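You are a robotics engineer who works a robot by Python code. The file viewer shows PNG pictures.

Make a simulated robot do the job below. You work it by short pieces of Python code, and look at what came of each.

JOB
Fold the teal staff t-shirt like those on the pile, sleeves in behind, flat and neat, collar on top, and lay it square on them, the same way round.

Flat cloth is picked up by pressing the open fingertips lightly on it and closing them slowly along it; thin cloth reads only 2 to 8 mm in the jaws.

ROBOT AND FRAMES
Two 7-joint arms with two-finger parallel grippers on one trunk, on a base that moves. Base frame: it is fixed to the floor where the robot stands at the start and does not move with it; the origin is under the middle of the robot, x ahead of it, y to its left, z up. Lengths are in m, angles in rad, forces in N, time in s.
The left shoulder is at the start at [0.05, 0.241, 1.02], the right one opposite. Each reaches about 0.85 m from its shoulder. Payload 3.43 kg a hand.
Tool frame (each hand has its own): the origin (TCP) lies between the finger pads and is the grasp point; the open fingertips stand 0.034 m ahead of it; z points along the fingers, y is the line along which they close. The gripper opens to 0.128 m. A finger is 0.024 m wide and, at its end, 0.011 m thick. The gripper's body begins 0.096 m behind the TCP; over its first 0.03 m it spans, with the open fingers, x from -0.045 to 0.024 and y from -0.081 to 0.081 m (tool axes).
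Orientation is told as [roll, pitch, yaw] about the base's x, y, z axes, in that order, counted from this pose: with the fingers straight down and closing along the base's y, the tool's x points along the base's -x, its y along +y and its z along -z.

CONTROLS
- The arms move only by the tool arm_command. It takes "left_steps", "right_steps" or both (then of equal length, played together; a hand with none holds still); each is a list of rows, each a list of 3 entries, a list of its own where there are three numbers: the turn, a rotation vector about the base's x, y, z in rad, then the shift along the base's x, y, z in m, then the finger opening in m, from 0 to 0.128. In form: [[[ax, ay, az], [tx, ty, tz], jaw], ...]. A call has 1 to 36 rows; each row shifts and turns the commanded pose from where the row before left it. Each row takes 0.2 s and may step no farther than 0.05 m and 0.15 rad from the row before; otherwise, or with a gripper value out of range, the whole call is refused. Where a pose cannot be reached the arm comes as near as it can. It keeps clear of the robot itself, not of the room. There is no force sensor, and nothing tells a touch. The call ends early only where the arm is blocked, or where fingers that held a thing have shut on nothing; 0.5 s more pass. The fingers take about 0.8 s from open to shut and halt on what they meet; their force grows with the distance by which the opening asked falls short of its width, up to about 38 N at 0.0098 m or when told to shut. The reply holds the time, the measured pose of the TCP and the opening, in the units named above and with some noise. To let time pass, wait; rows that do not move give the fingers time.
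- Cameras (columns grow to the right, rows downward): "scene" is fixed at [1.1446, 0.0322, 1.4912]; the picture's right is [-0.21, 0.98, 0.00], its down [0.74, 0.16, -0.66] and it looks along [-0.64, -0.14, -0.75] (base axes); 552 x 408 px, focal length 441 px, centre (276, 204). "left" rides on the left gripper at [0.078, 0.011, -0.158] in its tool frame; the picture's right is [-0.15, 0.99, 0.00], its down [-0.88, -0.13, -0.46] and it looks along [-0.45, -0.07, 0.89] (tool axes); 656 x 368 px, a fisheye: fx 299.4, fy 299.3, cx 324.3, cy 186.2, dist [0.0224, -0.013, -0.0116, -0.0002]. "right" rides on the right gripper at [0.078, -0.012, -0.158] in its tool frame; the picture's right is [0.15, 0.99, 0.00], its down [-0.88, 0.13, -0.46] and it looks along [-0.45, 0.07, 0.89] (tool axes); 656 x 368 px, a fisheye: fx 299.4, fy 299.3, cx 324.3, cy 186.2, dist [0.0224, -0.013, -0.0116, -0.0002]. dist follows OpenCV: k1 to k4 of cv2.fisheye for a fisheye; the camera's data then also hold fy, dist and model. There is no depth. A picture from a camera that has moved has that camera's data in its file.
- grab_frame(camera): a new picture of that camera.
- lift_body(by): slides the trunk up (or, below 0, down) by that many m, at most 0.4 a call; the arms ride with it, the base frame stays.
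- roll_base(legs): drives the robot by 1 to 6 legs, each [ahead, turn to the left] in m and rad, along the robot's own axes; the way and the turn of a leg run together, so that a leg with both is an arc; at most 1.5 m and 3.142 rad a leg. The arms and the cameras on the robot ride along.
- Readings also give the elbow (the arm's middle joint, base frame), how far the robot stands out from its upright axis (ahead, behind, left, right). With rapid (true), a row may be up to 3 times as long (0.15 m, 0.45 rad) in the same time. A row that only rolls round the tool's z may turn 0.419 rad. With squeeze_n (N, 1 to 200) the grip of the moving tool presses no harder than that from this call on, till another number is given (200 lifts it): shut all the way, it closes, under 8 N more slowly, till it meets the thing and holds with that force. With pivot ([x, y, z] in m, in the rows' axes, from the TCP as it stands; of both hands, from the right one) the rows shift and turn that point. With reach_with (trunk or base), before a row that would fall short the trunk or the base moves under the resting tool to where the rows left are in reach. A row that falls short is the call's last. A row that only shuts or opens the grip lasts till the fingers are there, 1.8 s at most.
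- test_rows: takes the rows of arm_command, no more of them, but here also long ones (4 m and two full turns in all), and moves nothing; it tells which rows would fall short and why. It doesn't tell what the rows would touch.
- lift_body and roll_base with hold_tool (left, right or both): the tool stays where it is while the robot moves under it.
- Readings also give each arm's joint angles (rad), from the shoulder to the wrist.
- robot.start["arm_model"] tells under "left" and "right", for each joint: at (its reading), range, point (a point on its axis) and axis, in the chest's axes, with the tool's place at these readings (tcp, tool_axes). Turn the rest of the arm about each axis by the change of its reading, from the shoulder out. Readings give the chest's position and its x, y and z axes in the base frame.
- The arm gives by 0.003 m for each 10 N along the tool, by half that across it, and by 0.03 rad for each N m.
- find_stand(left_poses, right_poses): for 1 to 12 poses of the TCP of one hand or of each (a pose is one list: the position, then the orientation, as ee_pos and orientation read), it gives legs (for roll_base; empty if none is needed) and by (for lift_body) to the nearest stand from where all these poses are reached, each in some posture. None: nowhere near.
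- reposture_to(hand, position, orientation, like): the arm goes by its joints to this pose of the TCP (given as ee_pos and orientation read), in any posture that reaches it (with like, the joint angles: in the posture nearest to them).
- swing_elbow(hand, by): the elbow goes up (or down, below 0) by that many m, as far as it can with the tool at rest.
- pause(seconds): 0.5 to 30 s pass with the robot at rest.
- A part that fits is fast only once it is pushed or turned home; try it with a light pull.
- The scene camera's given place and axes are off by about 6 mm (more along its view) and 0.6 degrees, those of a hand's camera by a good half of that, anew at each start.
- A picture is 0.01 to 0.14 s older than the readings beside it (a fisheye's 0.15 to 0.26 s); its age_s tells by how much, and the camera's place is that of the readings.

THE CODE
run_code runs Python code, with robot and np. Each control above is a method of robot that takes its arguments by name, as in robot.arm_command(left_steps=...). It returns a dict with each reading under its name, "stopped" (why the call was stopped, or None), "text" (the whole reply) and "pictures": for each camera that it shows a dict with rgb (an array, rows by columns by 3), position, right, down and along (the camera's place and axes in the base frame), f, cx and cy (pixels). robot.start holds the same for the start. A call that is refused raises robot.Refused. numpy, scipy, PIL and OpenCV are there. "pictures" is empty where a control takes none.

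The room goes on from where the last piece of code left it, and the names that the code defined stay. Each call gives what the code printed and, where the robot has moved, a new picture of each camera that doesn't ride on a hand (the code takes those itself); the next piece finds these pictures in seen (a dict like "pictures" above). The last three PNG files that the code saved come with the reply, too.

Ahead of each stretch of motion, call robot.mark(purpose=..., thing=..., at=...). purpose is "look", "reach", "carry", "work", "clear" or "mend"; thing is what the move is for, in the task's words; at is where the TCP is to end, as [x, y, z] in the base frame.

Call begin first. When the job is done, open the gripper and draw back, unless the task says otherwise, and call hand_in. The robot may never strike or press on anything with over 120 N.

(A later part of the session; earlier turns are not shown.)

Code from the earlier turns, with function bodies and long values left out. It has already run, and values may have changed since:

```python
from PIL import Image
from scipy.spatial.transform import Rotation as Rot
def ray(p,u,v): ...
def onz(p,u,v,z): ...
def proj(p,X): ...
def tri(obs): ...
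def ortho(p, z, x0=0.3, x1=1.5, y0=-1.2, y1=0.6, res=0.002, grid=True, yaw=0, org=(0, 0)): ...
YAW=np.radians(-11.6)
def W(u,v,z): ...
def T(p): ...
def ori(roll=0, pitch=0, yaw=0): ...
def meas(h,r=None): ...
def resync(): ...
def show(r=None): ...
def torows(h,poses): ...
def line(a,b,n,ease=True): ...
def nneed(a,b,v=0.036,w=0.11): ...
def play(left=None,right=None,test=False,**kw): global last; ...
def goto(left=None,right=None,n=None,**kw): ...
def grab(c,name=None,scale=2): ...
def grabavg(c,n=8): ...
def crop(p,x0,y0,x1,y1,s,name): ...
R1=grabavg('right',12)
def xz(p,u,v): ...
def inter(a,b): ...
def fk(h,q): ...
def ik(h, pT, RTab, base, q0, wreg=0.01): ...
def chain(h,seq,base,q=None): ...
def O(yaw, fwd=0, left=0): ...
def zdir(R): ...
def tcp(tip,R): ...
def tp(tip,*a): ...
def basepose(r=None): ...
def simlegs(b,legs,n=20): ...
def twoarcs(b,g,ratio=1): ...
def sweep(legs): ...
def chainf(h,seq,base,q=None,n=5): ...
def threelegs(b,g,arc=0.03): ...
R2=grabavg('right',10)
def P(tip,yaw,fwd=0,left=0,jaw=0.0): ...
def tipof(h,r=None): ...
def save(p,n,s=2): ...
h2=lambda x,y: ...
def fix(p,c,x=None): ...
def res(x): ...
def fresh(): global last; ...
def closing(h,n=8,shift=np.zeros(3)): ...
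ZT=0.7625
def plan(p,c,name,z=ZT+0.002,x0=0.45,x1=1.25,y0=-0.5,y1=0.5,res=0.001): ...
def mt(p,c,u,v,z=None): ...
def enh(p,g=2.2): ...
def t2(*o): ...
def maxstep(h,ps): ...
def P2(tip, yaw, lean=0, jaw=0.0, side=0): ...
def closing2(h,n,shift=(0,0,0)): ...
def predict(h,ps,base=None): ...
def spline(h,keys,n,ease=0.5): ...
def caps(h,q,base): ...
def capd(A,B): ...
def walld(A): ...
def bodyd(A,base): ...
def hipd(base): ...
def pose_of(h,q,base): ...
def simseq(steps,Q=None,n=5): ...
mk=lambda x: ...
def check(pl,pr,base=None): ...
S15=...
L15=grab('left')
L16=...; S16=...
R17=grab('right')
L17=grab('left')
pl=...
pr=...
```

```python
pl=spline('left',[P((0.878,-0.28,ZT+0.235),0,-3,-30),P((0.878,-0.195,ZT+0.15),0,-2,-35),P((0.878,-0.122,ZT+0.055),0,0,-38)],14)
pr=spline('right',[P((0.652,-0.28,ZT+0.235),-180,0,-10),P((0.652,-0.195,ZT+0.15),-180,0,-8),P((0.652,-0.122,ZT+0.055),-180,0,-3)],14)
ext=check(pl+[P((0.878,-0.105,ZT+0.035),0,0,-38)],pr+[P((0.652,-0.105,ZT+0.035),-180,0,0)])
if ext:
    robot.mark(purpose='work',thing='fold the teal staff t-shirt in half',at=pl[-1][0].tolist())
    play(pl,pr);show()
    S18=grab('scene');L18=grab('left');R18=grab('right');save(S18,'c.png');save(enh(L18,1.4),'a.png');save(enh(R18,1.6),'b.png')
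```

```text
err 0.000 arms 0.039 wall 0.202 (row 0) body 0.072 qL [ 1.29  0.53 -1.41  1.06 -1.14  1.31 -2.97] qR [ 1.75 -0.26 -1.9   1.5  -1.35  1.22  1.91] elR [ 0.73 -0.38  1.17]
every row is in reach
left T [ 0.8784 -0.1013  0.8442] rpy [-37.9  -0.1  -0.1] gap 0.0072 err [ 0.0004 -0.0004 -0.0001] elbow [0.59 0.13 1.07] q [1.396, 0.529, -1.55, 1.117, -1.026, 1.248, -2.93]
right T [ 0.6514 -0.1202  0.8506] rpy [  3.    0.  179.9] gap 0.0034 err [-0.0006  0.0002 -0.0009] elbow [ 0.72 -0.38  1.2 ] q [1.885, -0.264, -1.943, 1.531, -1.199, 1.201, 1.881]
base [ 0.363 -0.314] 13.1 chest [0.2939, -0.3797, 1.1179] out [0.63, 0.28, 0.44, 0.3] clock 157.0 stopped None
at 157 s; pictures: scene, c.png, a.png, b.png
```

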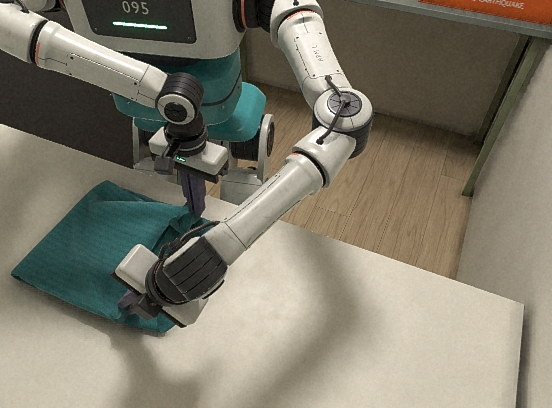

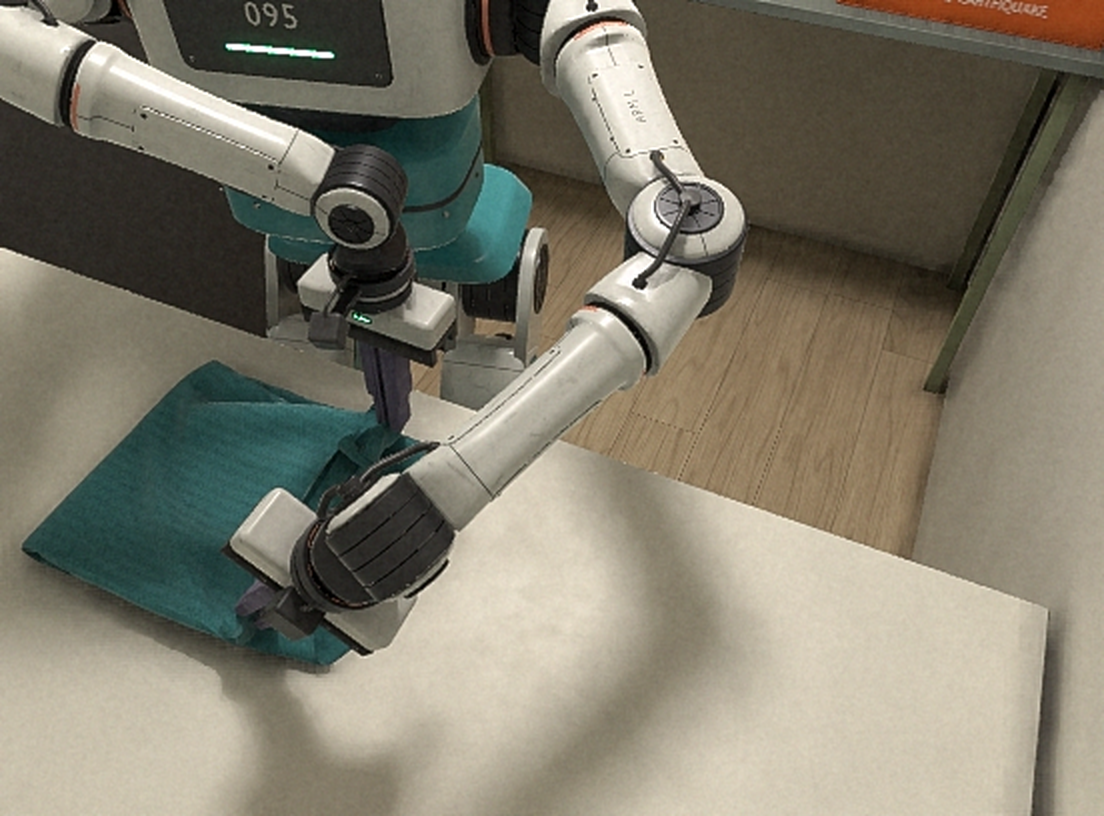

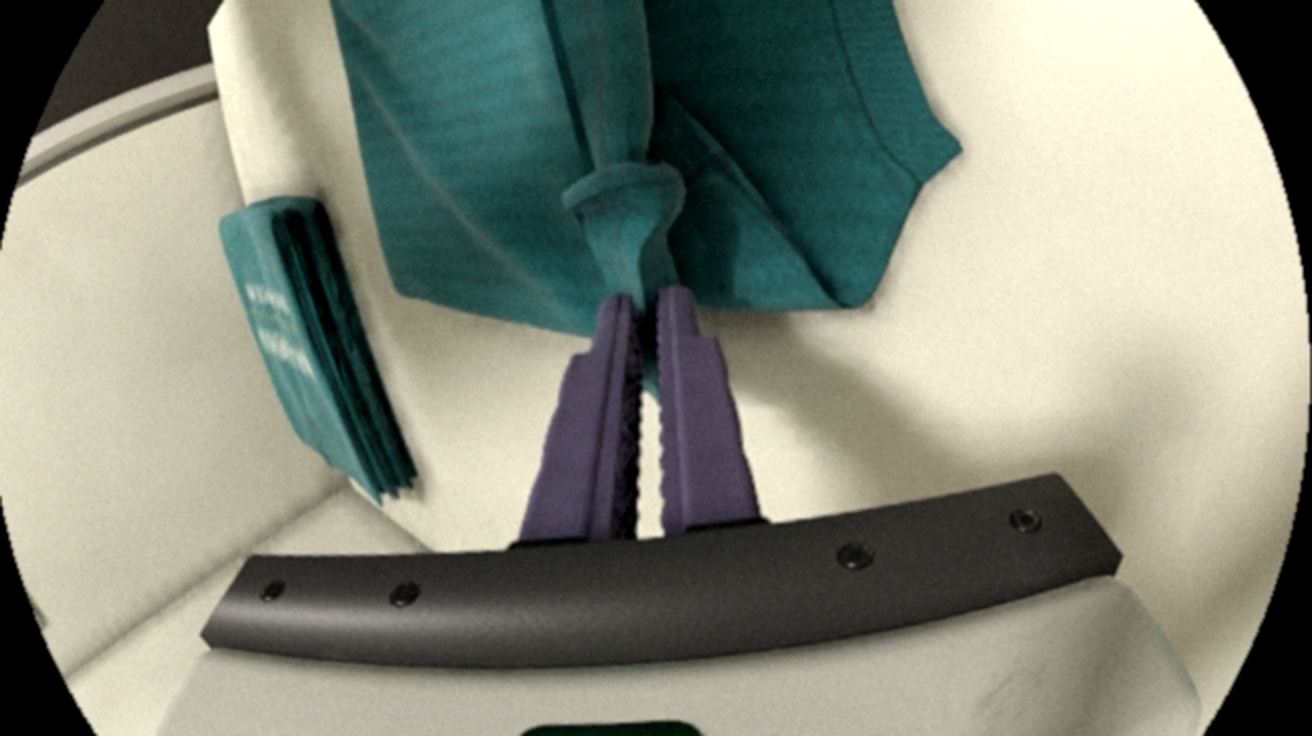

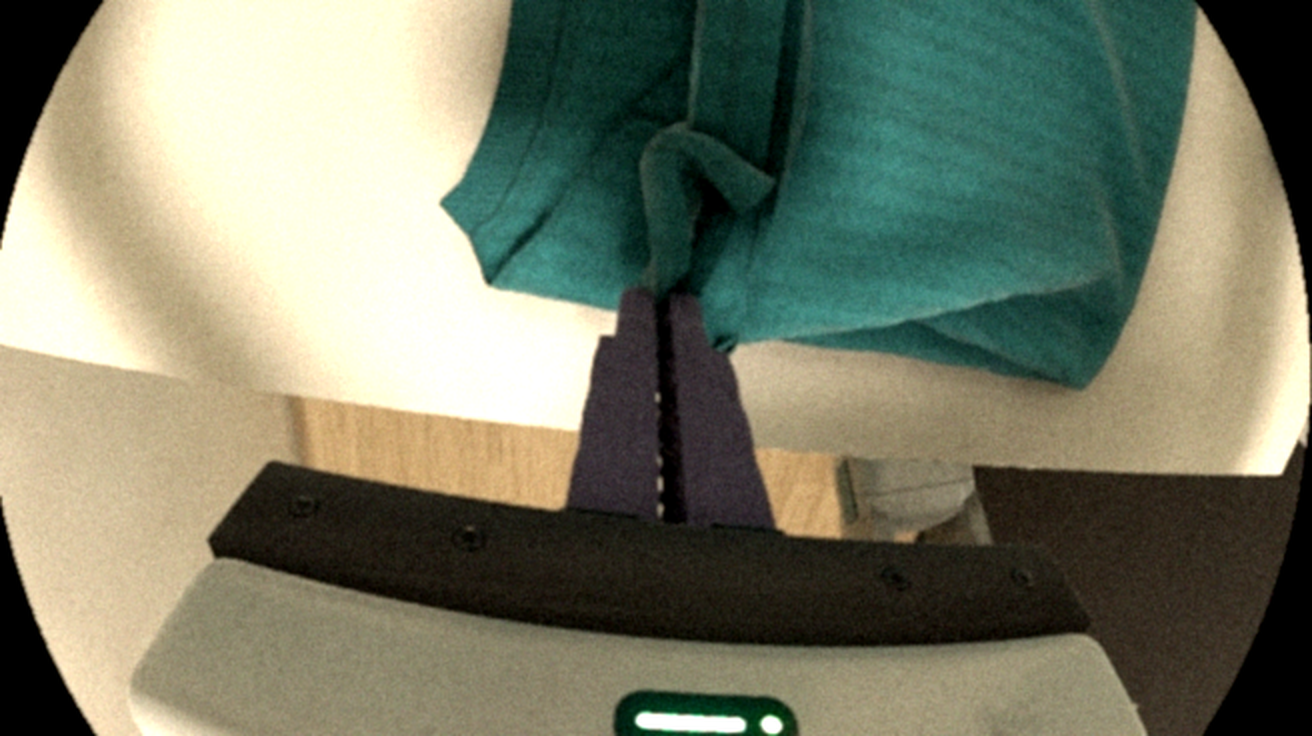

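```python
plan(enh(S18,1.6),'scene','a.png',z=ZT+0.015,x0=0.55,x1=0.97,y0=-0.45,y1=0.05,res=0.0005)
plan(enh(R18,1.6),'right','b.png',z=ZT+0.015,x0=0.55,x1=0.97,y0=-0.45,y1=0.05,res=0.0005)
Sf,Rf,Lf=fix(S18,'scene'),fix(R18,'right'),fix(L18,'left')
t2((Sf,*h2(216,361)),(Rf,*h2(1083,388)))
t2((Sf,*h2(23,547)),(Lf,*h2(398,293)))
t2((Sf,*h2(190,404)),(Rf,*h2(1120,280)))
print('handle');t2((fix(R2,'right'),*h2(110,183)),(fix(R17,'right'),*h2(1168,540)));t2((fix(R2,'right'),*h2(70,143)),(fix(R17,'right'),*h2(1198,487)));t2((fix(R2,'right'),*h2(110,183)),(fix(R17,'right'),*h2(1198,487)));t2((fix(R2,'right'),*h2(70,143)),(fix(R17,'right'),*h2(1168,540)))
```

```text
[ 0.6302 -0.3736] h 0.0146 [0.0014, 0.0014]
[ 0.9041 -0.3764] h 0.0252 [0.0022, 0.0022]
[ 0.6988 -0.3516] h 0.0264 [0.0041, 0.0041]
handle
[ 0.4894 -0.8743] h 0.3046 [0.0076, 0.0076]
[ 0.4682 -1.0933] h 0.2137 [0.0089, 0.0089]
[ 0.5121 -0.9738] h 0.2622 [0.0001, 0.0001]
[ 0.4511 -0.9562] h 0.2716 [0.0016, 0.0016]
at 157 s; pictures: a.png, b.png
```

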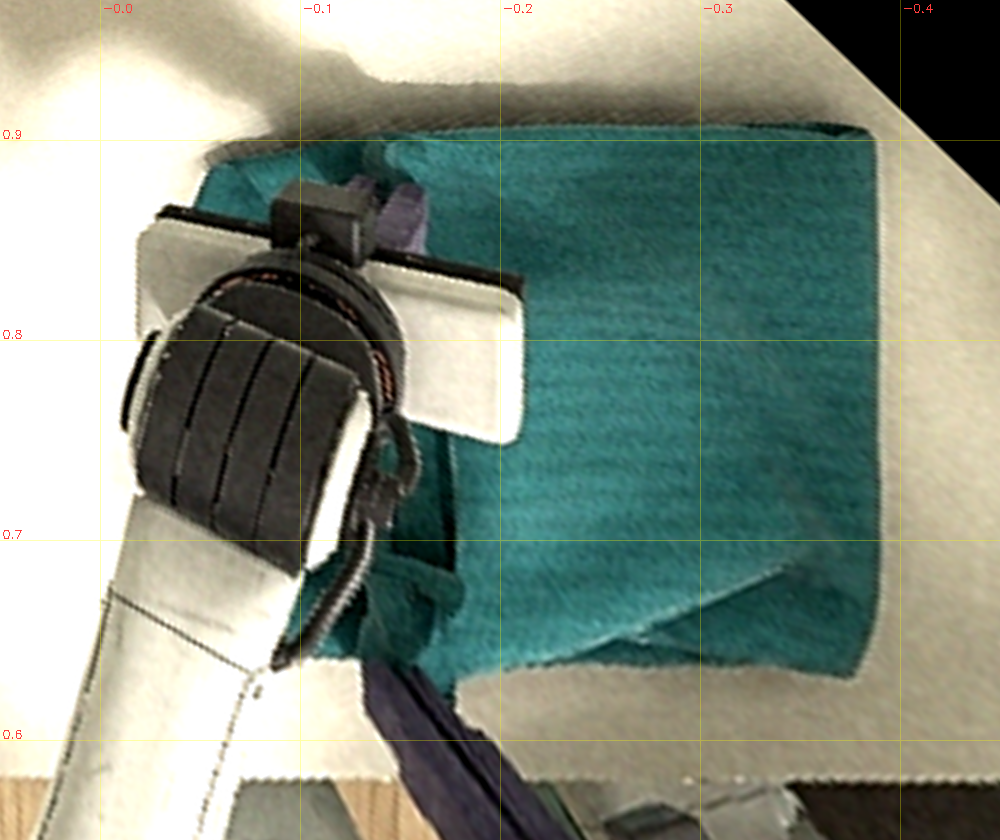

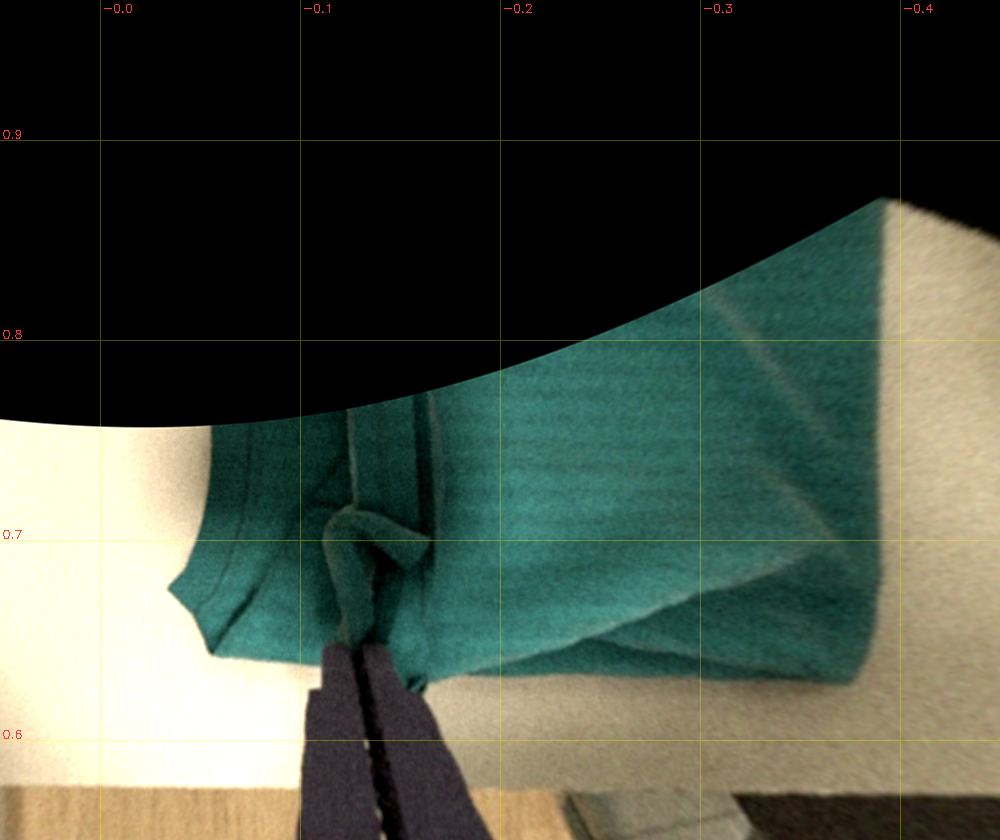

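```python
pl=spline('left',[P((0.878,-0.103,ZT+0.036),0,0,-38)],2)
pr=spline('right',[P((0.653,-0.103,ZT+0.034),-180,0,0)],2)
pl+=[P((0.878,-0.103,ZT+0.036),0,0,-38,0.025),P((0.878,-0.101,ZT+0.038),0,0,-37,0.045),P((0.878,-0.096,ZT+0.04),0,0,-36,0.05),P((0.878,-0.088,ZT+0.046),0,0,-34,0.05)]
pr+=[P((0.653,-0.103,ZT+0.034),-180,0,0,0.025),P((0.653,-0.103,ZT+0.034),-180,0,0,0.045),P((0.653,-0.101,ZT+0.036),-180,0,1,0.055),P((0.653,-0.097,ZT+0.043),-180,0,2,0.055)]
pl+=spline(pl[-1],[P((0.88,-0.08,ZT+0.10),0,-2,-22,0.05),P((0.885,-0.15,ZT+0.13),0,-4,-10,0.04)],7)
pr+=spline(pr[-1],[P((0.653,-0.10,ZT+0.10),-180,0,5,0.05),P((0.655,-0.17,ZT+0.13),-180,0,5,0.04)],7)
if check(pl,pr):
    robot.mark(purpose='clear',thing='hem of the teal staff t-shirt',at=pl[-1][0].tolist())
    play(pl,pr);show()
    S18=grab('scene');L18=grab('left');R18=grab('right');crop(enh(S18,1.6),0,160,260,350,5,'c.png');save(enh(L18,1.4),'a.png');save(enh(R18,1.6),'b.png')
```

```text
err 0.000 arms 0.055 wall 0.287 (row 12) body 0.106 qL [ 1.64  0.22 -1.55  1.04 -1.35  1.59 -2.54] qR [ 1.95  0.06 -1.75  1.87 -1.28  1.24  1.97] elR [ 0.75 -0.47  1.23]
every row is in reach
left T [ 0.8869 -0.1434  0.9258] rpy [-10.    4.   -0.4] gap 0.0403 err [-0.0003  0.0008 -0.0001] elbow [0.64 0.05 1.16] q [1.712, 0.218, -1.705, 1.052, -1.216, 1.511, -2.553]
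right T [ 0.6547 -0.1732  0.9268] rpy [ -5.1   0.  180. ] gap 0.0396 err [-0.0003 -0.0002  0.0004] elbow [ 0.74 -0.47  1.25] q [2.039, 0.045, -1.829, 1.881, -1.208, 1.145, 1.946]
base [ 0.363 -0.314] 13.1 chest [0.294, -0.3791, 1.1198] out [0.62, 0.28, 0.36, 0.3] clock 164.9 stopped None
at 165 s; pictures: scene, c.png, a.png, b.png
```

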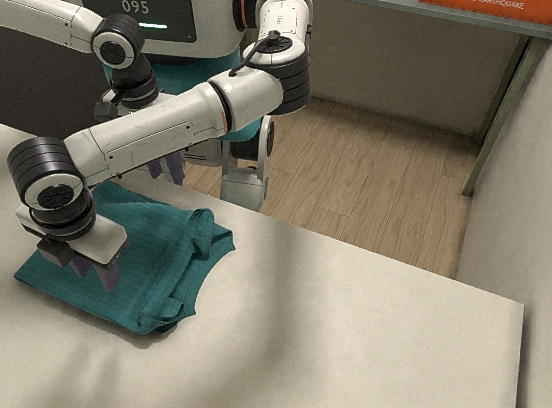

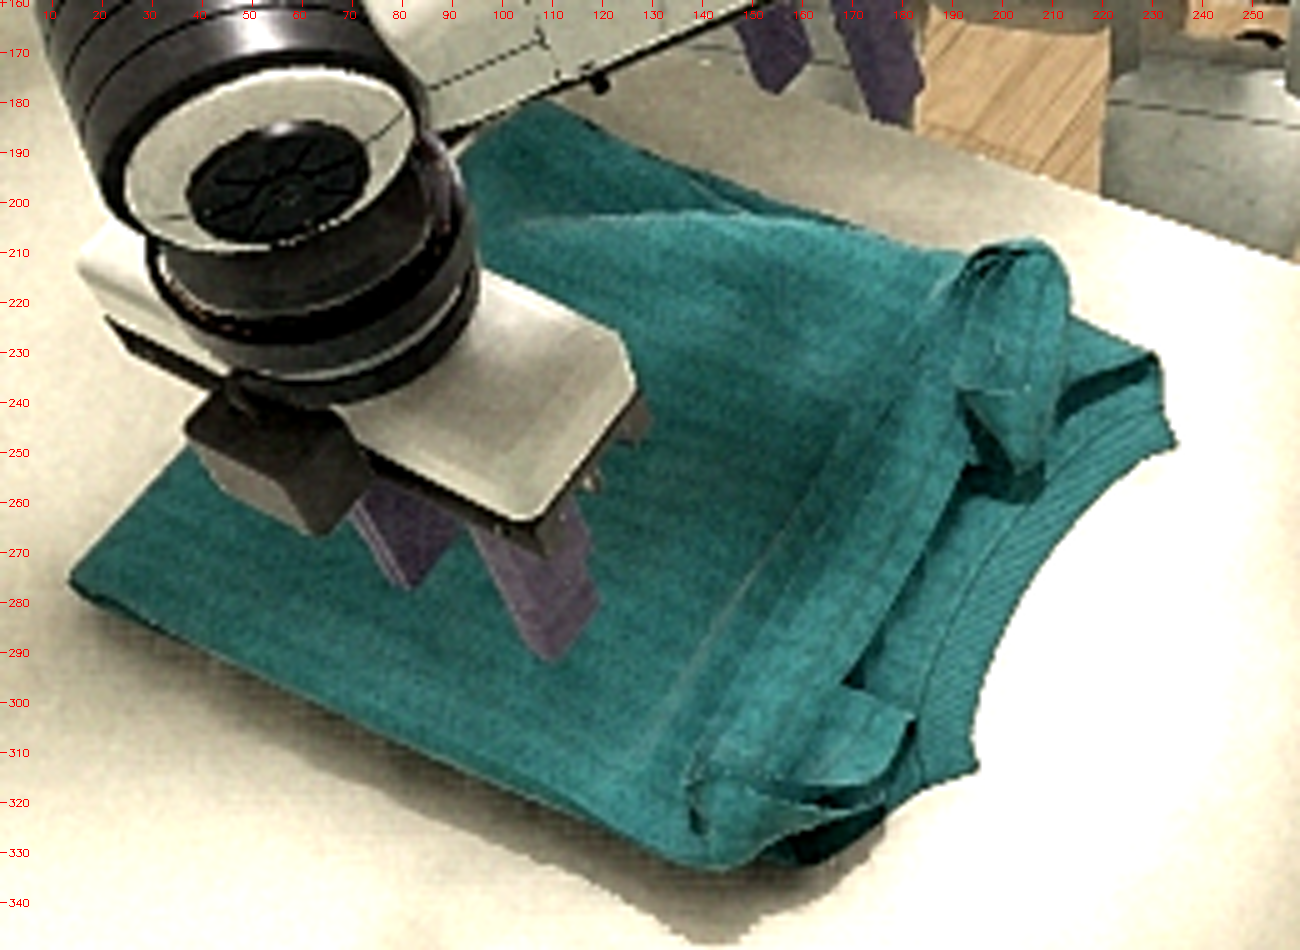

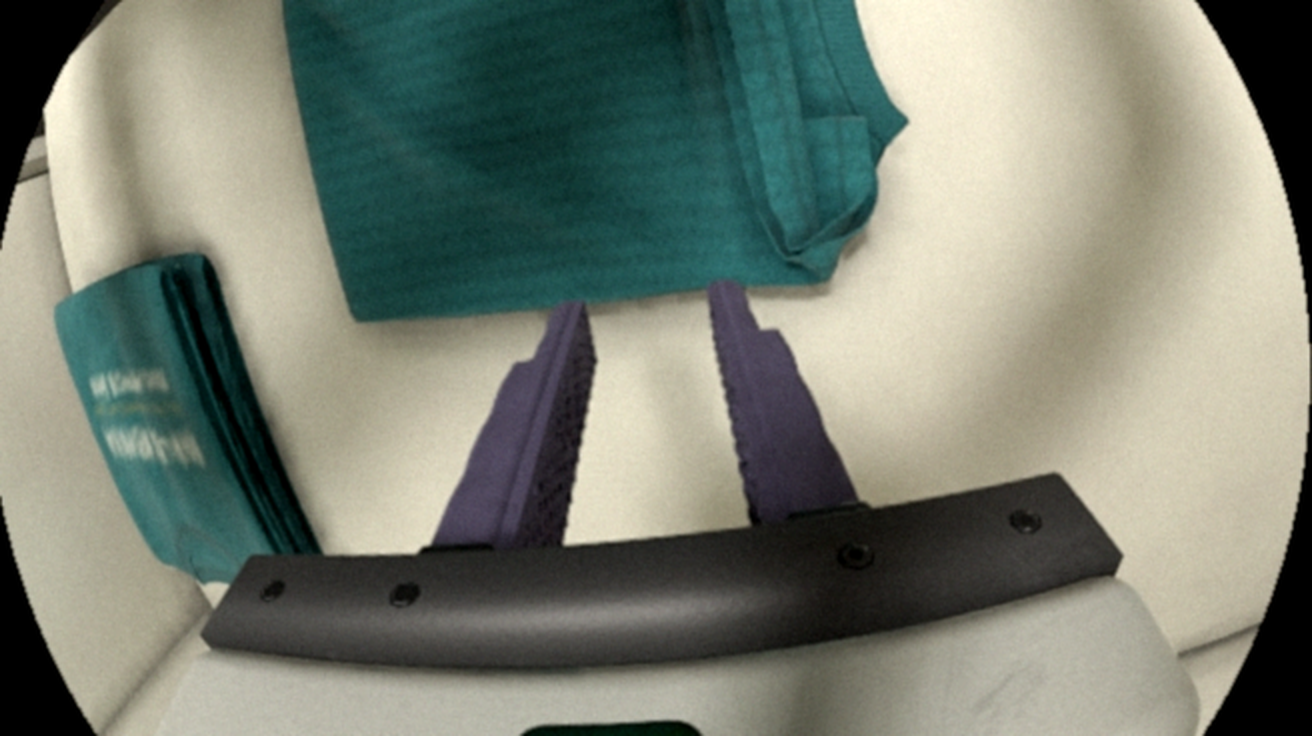

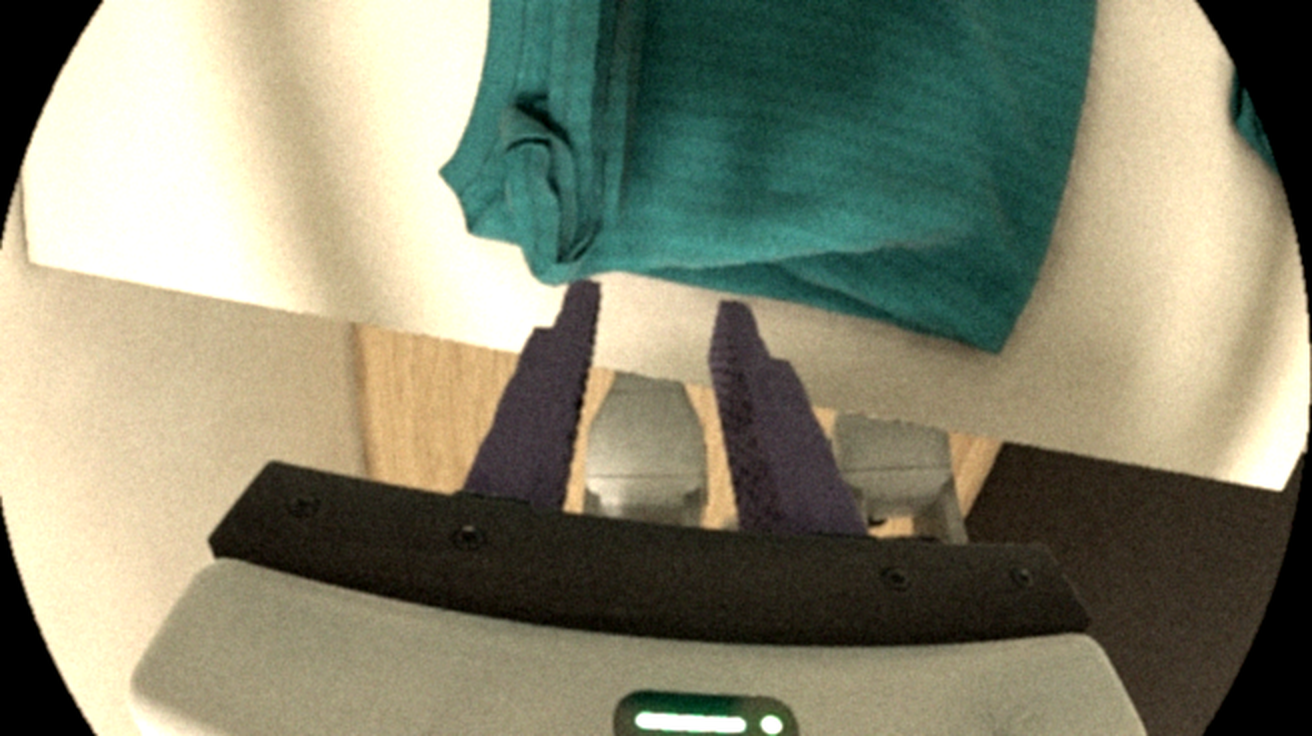

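```python
Sf,Rf,Lf=fix(S18,'scene'),fix(R18,'right'),fix(L18,'left')
t2((Sf,139,326),(Lf,*h2(797,265)))
t2((Sf,182,303),(Lf,*h2(866,117)))
t2((Sf,168,297),(Lf,*h2(800,117)))
t2((Sf,140,333),(Lf,*h2(826,283)))
t2((Sf,195,313),(Lf,*h2(907,121)))
t2((Sf,193,216),(Rf,*h2(572,260)))
t2((Sf,203,254),(Rf,*h2(513,108)))
t2((Sf,191,238),(Rf,*h2(548,140)))
t2((Sf,150,203),(Rf,*h2(830,256)))
t2((Sf,14,275),(Lf,*h2(357,320)))
t2((Sf,108,180),(Rf,*h2(997,351)))
t2((Sf,234,249),(Rf,*h2(440,173)))
plan(enh(S18,1.6),'scene','a.png',z=ZT+0.035,x0=0.55,x1=0.97,y0=-0.45,y1=0.05,res=0.0005)
crop(enh(R18,2.2),200,0,520,200,4,'b.png');crop(enh(L18,2.0),300,0,480,170,6,'c.png')
```

```text
[ 0.8964 -0.0973] h 0.0219 [0.0004, 0.0004]
[ 0.8254 -0.0566] h 0.0137 [0.0014, 0.0014]
[ 0.8232 -0.0891] h 0.0077 [0.0011, 0.0011]
[ 0.9067 -0.0845] h 0.027 [0.0021, 0.0021]
[ 0.8278 -0.0318] h -0.0015 [0.0005, 0.0005]
[ 0.6519 -0.1268] h 0.0405 [0.0093, 0.0093]
[ 0.7153 -0.077 ] h 0.0101 [0.0022, 0.0022]
[ 0.7041 -0.1051] h 0.035 [0.0039, 0.0039]
[ 0.6576 -0.2492] h 0.0174 [0.0073, 0.0073]
[ 0.9041 -0.3754] h 0.0162 [0.0006, 0.0006]
[ 0.6268 -0.3777] h 0.0086 [0.0003, 0.0003]
[ 0.6734 -0.0319] h -0.0013 [0.002, 0.002]
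at 165 s; pictures: a.png, b.png, c.png
```

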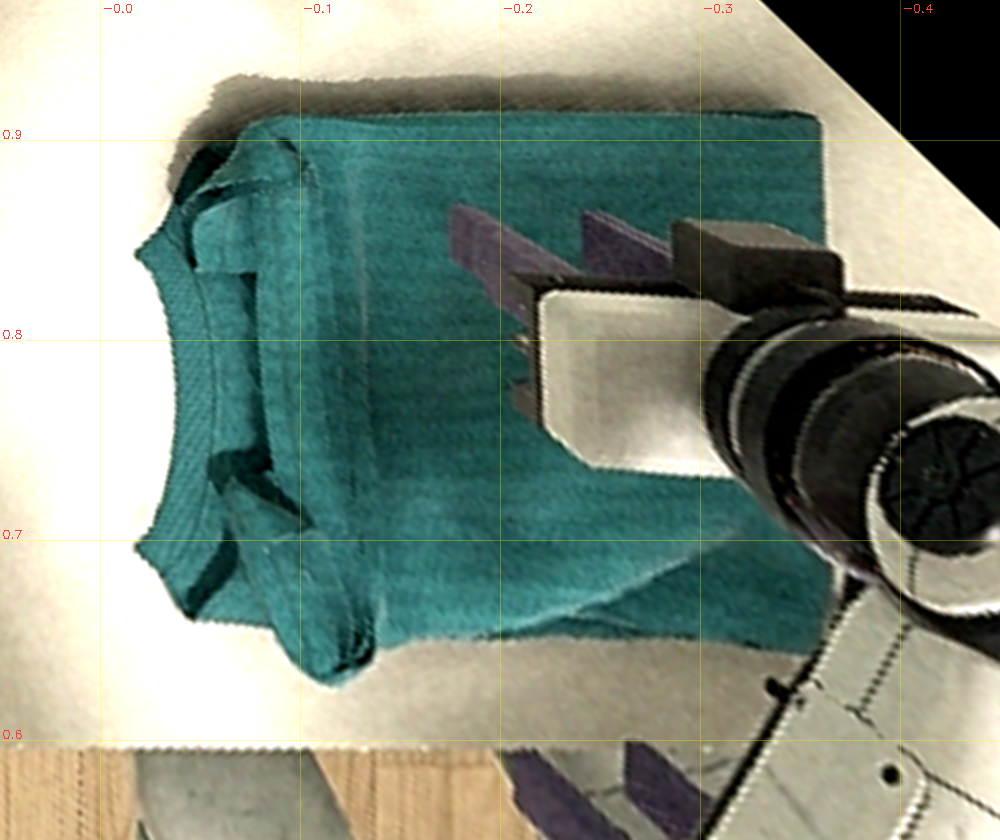

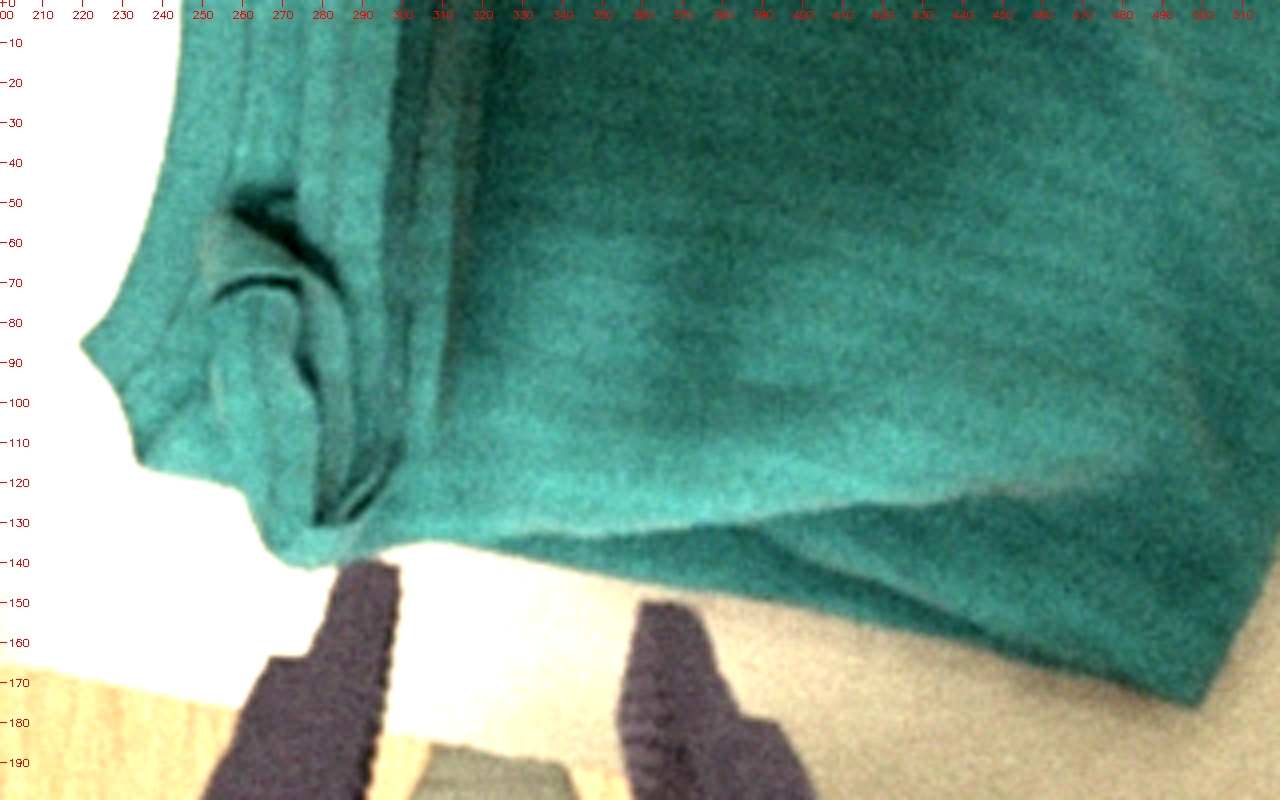

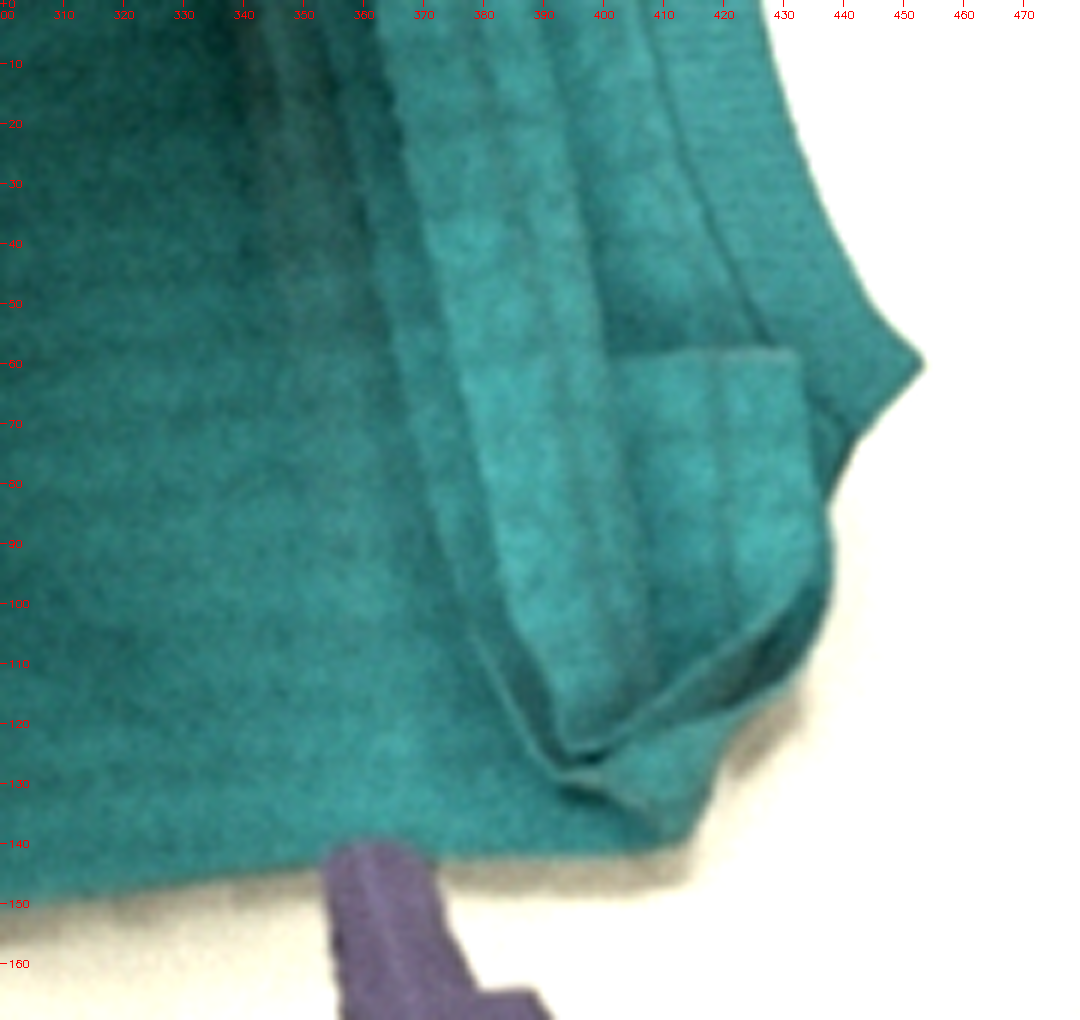

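```python
pl=spline('left',[P((0.868,-0.165,ZT+0.06),0,-9,-8,0.005),P((0.866,-0.165,ZT+0.024),0,-10,-8,0.0)],5)
pr=spline('right',[P((0.672,-0.175,ZT+0.06),-180,0,6,0.005),P((0.674,-0.172,ZT+0.024),-180,0,8,0.0)],5)
pl+=spline(pl[-1],[P((0.866,-0.12,ZT+0.020),0,-10,-8),P((0.866,-0.075,ZT+0.017),0,-10,-8),P((0.866,-0.03,ZT+0.017),0,-10,-8)],9,0.3)
pr+=spline(pr[-1],[P((0.675,-0.125,ZT+0.020),-180,0,10),P((0.676,-0.08,ZT+0.018),-180,0,14),P((0.677,-0.035,ZT+0.018),-180,0,19)],9,0.3)
pl+=spline(pl[-1],[P((0.872,-0.02,ZT+0.08),0,-8,-8,0.02),P((0.885,-0.09,ZT+0.125),0,-5,-5,0.04)],6)
pr+=spline(pr[-1],[P((0.673,-0.03,ZT+0.08),-180,0,19,0.02),P((0.66,-0.11,ZT+0.125),-180,0,10,0.04)],6)
if check(pl,pr):
    robot.mark(purpose='work',thing='smooth the hem of the teal staff t-shirt',at=pl[-1][0].tolist())
    play(pl,pr);show()
    S18=grab('scene');L18=grab('left');R18=grab('right');crop(enh(S18,1.6),0,160,260,350,5,'c.png');save(enh(L18,1.4),'a.png');save(enh(R18,1.6),'b.png')
```

```text
err 0.000 arms 0.035 wall 0.287 (row 4) body 0.113 qL [ 1.63  0.27 -1.55  1.02 -1.43  1.66 -2.62] qR [ 1.89 -0.04 -1.74  1.72 -1.34  1.18  1.95] elR [ 0.75 -0.44  1.21]
every row is in reach
left T [ 0.8885 -0.0866  0.9217] rpy [-4.9  5.1 -0.4] gap 0.0396 err [0.0006 0.0003 0.0005] elbow [0.64 0.06 1.17] q [1.738, 0.262, -1.773, 1.019, -1.234, 1.56, -2.641]
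right T [ 0.6602 -0.1154  0.9216] rpy [ -9.9   0.  180. ] gap 0.0396 err [0.0003 0.0004 0.0006] elbow [ 0.74 -0.43  1.24] q [1.981, -0.061, -1.815, 1.724, -1.25, 1.098, 1.925]
base [ 0.363 -0.314] 13.1 chest [0.2941, -0.3793, 1.1194] out [0.64, 0.28, 0.37, 0.29] clock 169.5 stopped None
at 169 s; pictures: scene, c.png, a.png, b.png
```

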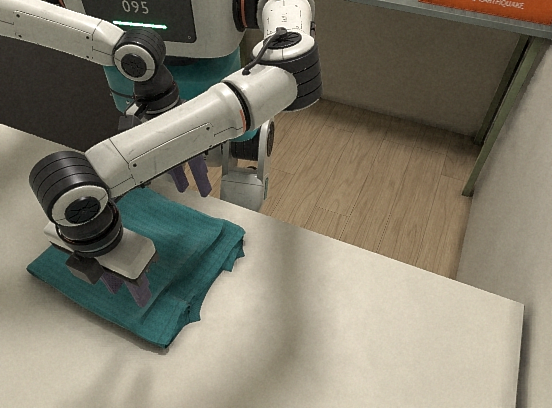

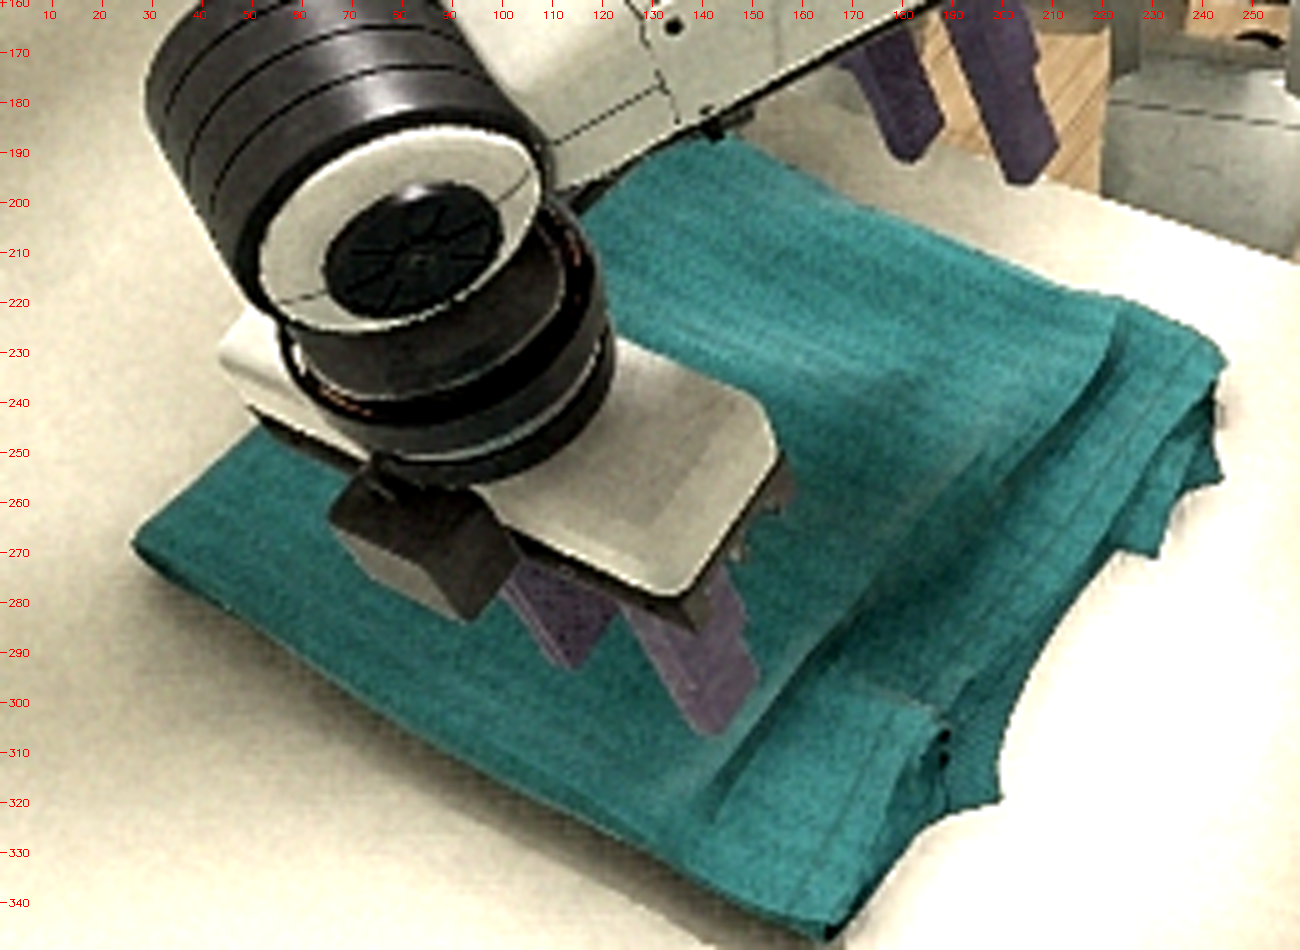

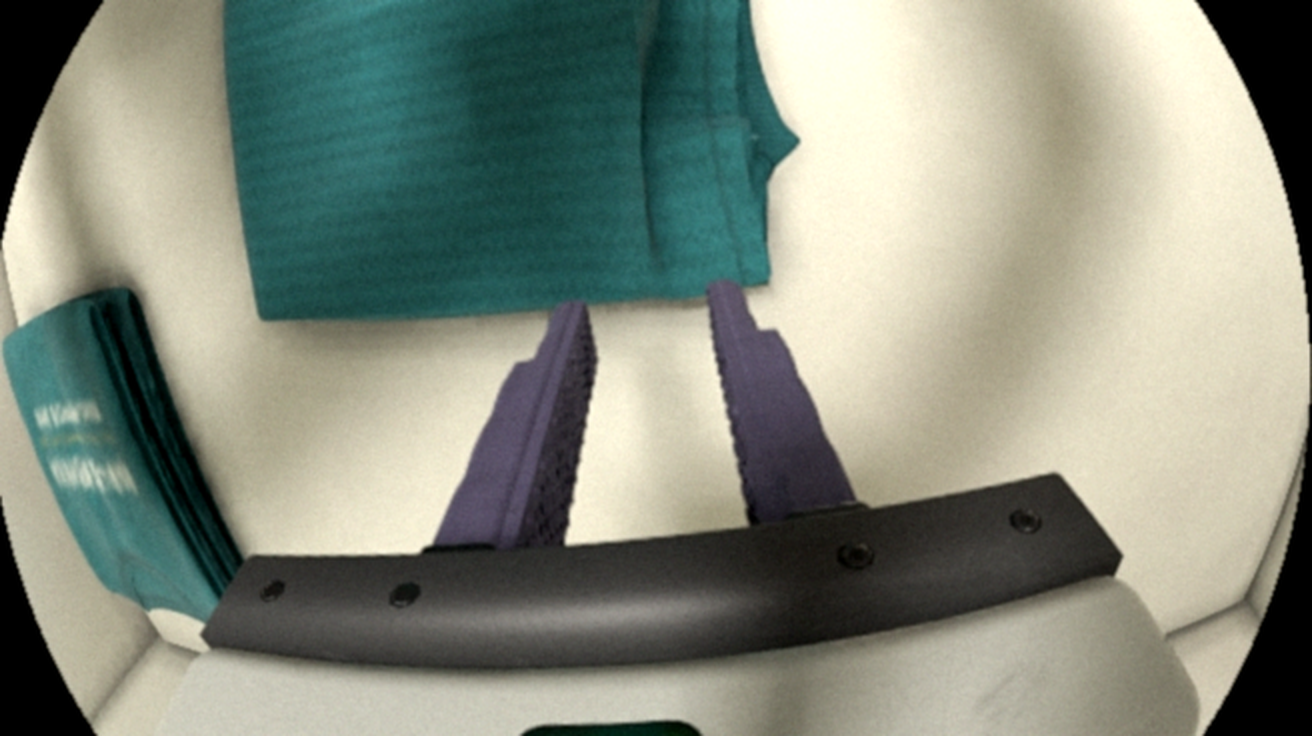

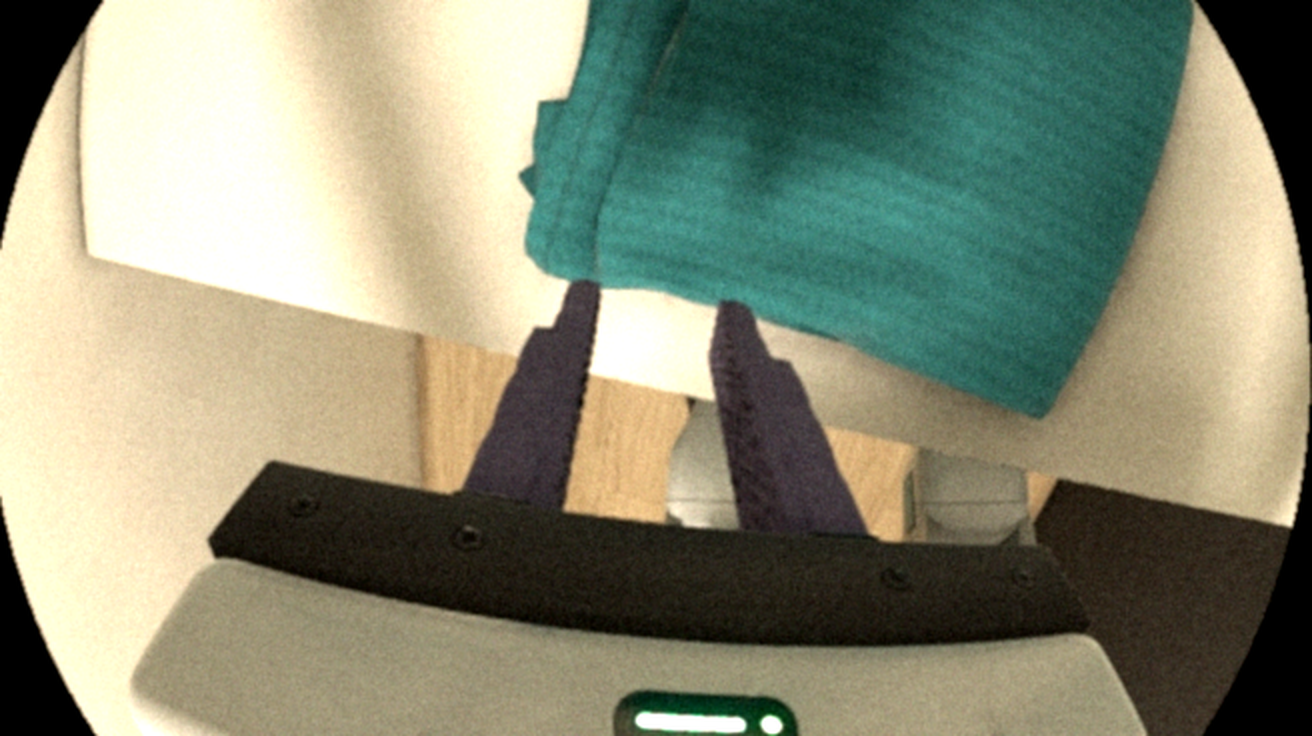

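```python
Sf,Rf,Lf=fix(S18,'scene'),fix(R18,'right'),fix(L18,'left')
for nm,o in [('far fold corner',((Sf,27,267),(Lf,*h2(259,320)))),('far hem corner',((Sf,166,344),(Lf,*h2(770,284)))),('far neck',((Sf,200,320),(Lf,*h2(799,141)))),('near neck',((Sf,244,256),(Rf,*h2(519,175)))),('near flap corner',((Sf,231,271),(Rf,*h2(539,101)))),('near hem corner',((Sf,244,231),(Rf,*h2(527,250)))),('near pleat',((Sf,222,222),(Rf,*h2(598,270))))]:
    print(nm,end=' ');t2(*o)
plan(enh(S18,1.6),'scene','a.png',z=ZT+0.015,x0=0.55,x1=0.97,y0=-0.45,y1=0.05,res=0.0005)
a=plan(enh(R18,1.6),'right',None,z=ZT+0.015,x0=0.55,x1=0.97,y0=-0.45,y1=0.05,res=0.0005);b_=plan(enh(L18,1.6),'left',None,z=ZT+0.015,x0=0.55,x1=0.97,y0=-0.45,y1=0.05,res=0.0005)
a[:390]=b_[:390];Image.fromarray(a).save('b.png')
```

```text
far fold corner [ 0.8824 -0.362 ] h 0.0231 [0.0019, 0.0019]
far hem corner [ 0.9045 -0.0414] h 0.0164 [0.0015, 0.0015]
far neck [ 0.8345 -0.0181] h -0.0055 [0.0006, 0.0006]
near neck [ 0.6808 -0.0067] h -0.0026 [0.001, 0.001]
near flap corner [ 0.7234 -0.014 ] h -0.0018 [0.0002, 0.0002]
near hem corner [ 0.6444 -0.0243] h 0.0245 [0.0003, 0.0003]
near pleat [ 0.6472 -0.0689] h 0.0372 [0.0025, 0.0025]
at 169 s; pictures: a.png, b.png
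```

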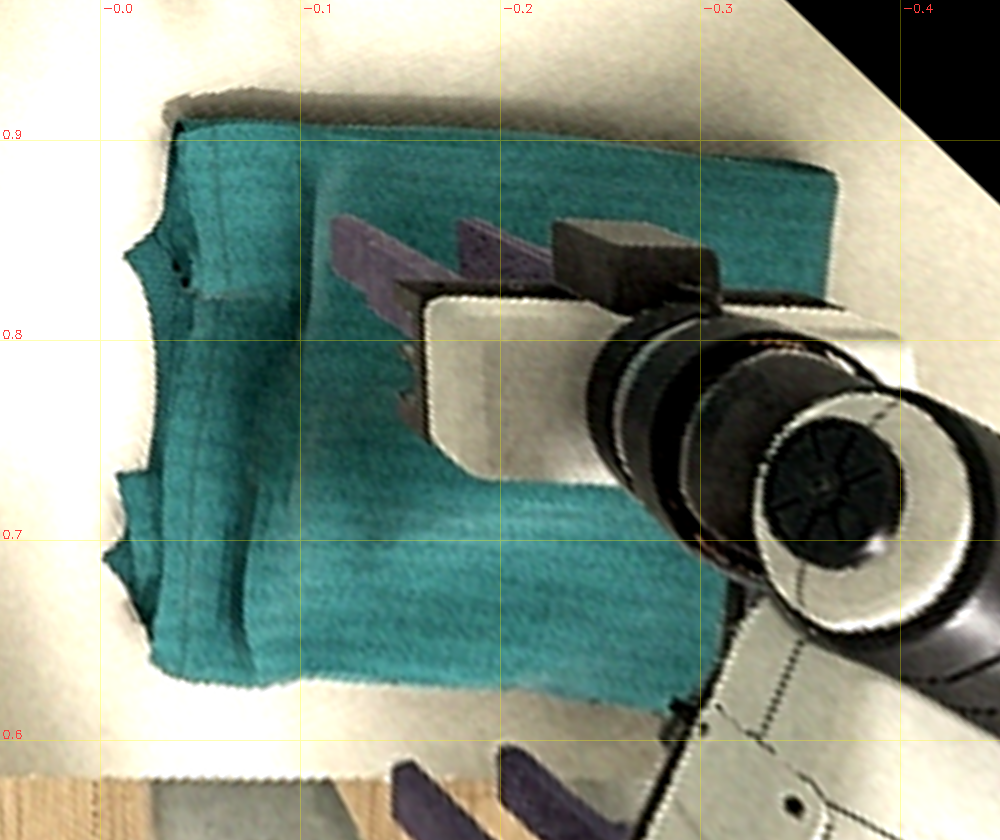

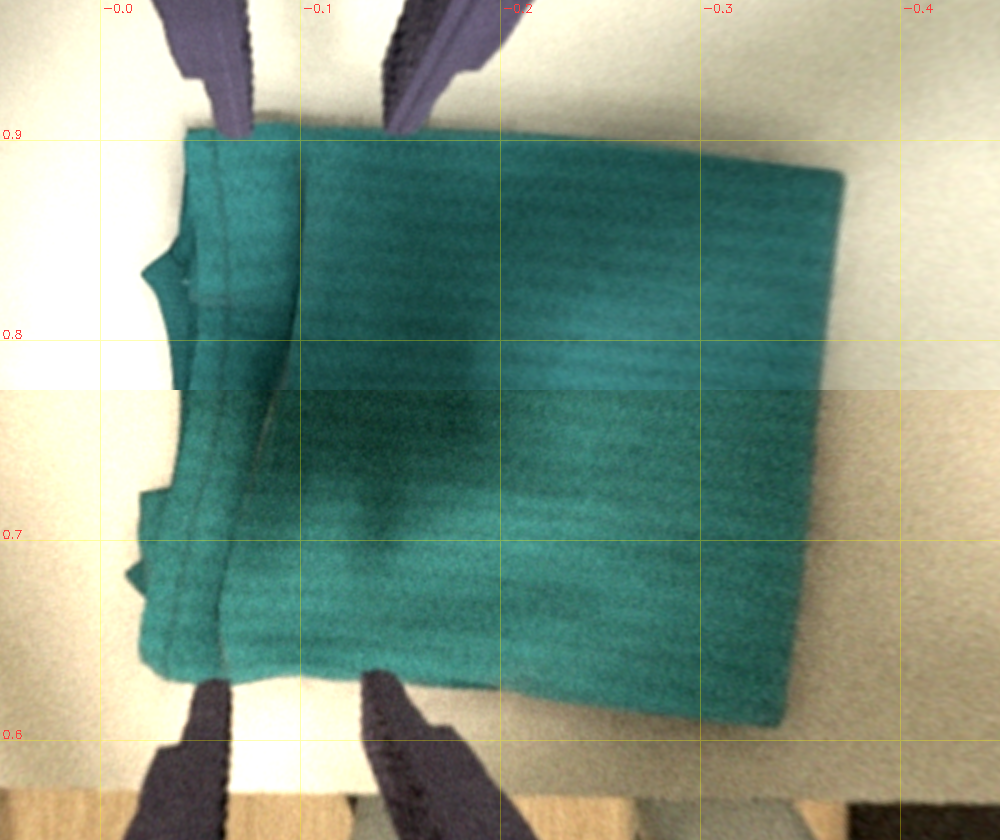

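```python
R2f,L15f,L17f,L16f=fix(R2,'right'),fix(L15,'left'),fix(L17,'left'),fix(L16,'left')
print('near-left');t2((R2f,*h2(706,169)),(L15f,*h2(428,264)),(fix(R1,'right'),240.5,98.5))
print('near-right');t2((R2f,*h2(480,196)),(L15f,*h2(101,362)),(L17f,*h2(379,199)),(fix(R1,'right'),148.3,101))
print('right neck');t2((R2f,*h2(607,341)),(L17f,*h2(499,486)))
print('far right');t2((R2f,*h2(565,339)),(L17f,*h2(449,461)))
print('text');t2((R2f,*h2(541,244)),(L15f,*h2(184,486)),(L17f,*h2(421,277)));t2((R2f,*h2(683,232)),(L15f,*h2(400,459)),(L17f,*h2(556,271)))
Image.fromarray(np.hstack([ortho(p,0.808,x0=0.78,x1=1.24,y0=-0.87,y1=-0.48,res=0.0008,yaw=YAW) for p in(enh(R2f,1.3),enh(L17f,1.3),enh(L15f,1.3))])).save('a.png')
def body_ray(p,c,u,v,y,b):
    o,d=ray(fix(p,c),u,v);Rb=Rot.from_euler('z',np.radians(b[2]));o=Rb.inv().apply(T(o)-[b[0],b[1],0]);d=Rb.inv().apply(T(d));return (o+d*(y-o[1])/d[1]).round(3)
b16=(0.365,-0.311,-21.5)
for uv in[(530,327),(500,300),(470,400),(495,412),(465,318),(420,372)]: print(uv,body_ray(S16,'scene',*h2(*uv),0.175,b16),body_ray(S16,'scene',*h2(*uv),0.07,b16))
```

```text
near-left
[ 0.8312 -0.5386] h 0.0461 [0.0005, 0.0002, 0.0007]
near-right
[ 0.8262 -0.8053] h 0.0469 [0.0012, 0.0013, 0.0011, 0.0014]
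right neck
[ 1.1875 -0.7555] h 0.0316 [0.0012, 0.0012]
far right
[ 1.1512 -0.8135] h 0.047 [0.0004, 0.0004]
text
[ 0.9173 -0.7594] h 0.0528 [0.0004, 0.0022, 0.002]
[ 0.9173 -0.5794] h 0.058 [0.0014, 0.0012, 0.0006]
(530, 327) [-0.085  0.175  0.682] [-0.182  0.07   0.546]
(500, 300) [-0.037  0.175  0.76 ] [-0.125  0.07   0.637]
(470, 400) [0.025 0.175 0.624] [-0.053  0.07   0.479]
(495, 412) [-0.015  0.175  0.568] [-0.1    0.07   0.413]
(465, 318) [0.019 0.175 0.766] [-0.06   0.07   0.645]
(420, 372) [0.093 0.175 0.728] [0.027 0.07  0.601]
at 169 s; pictures: a.png
```

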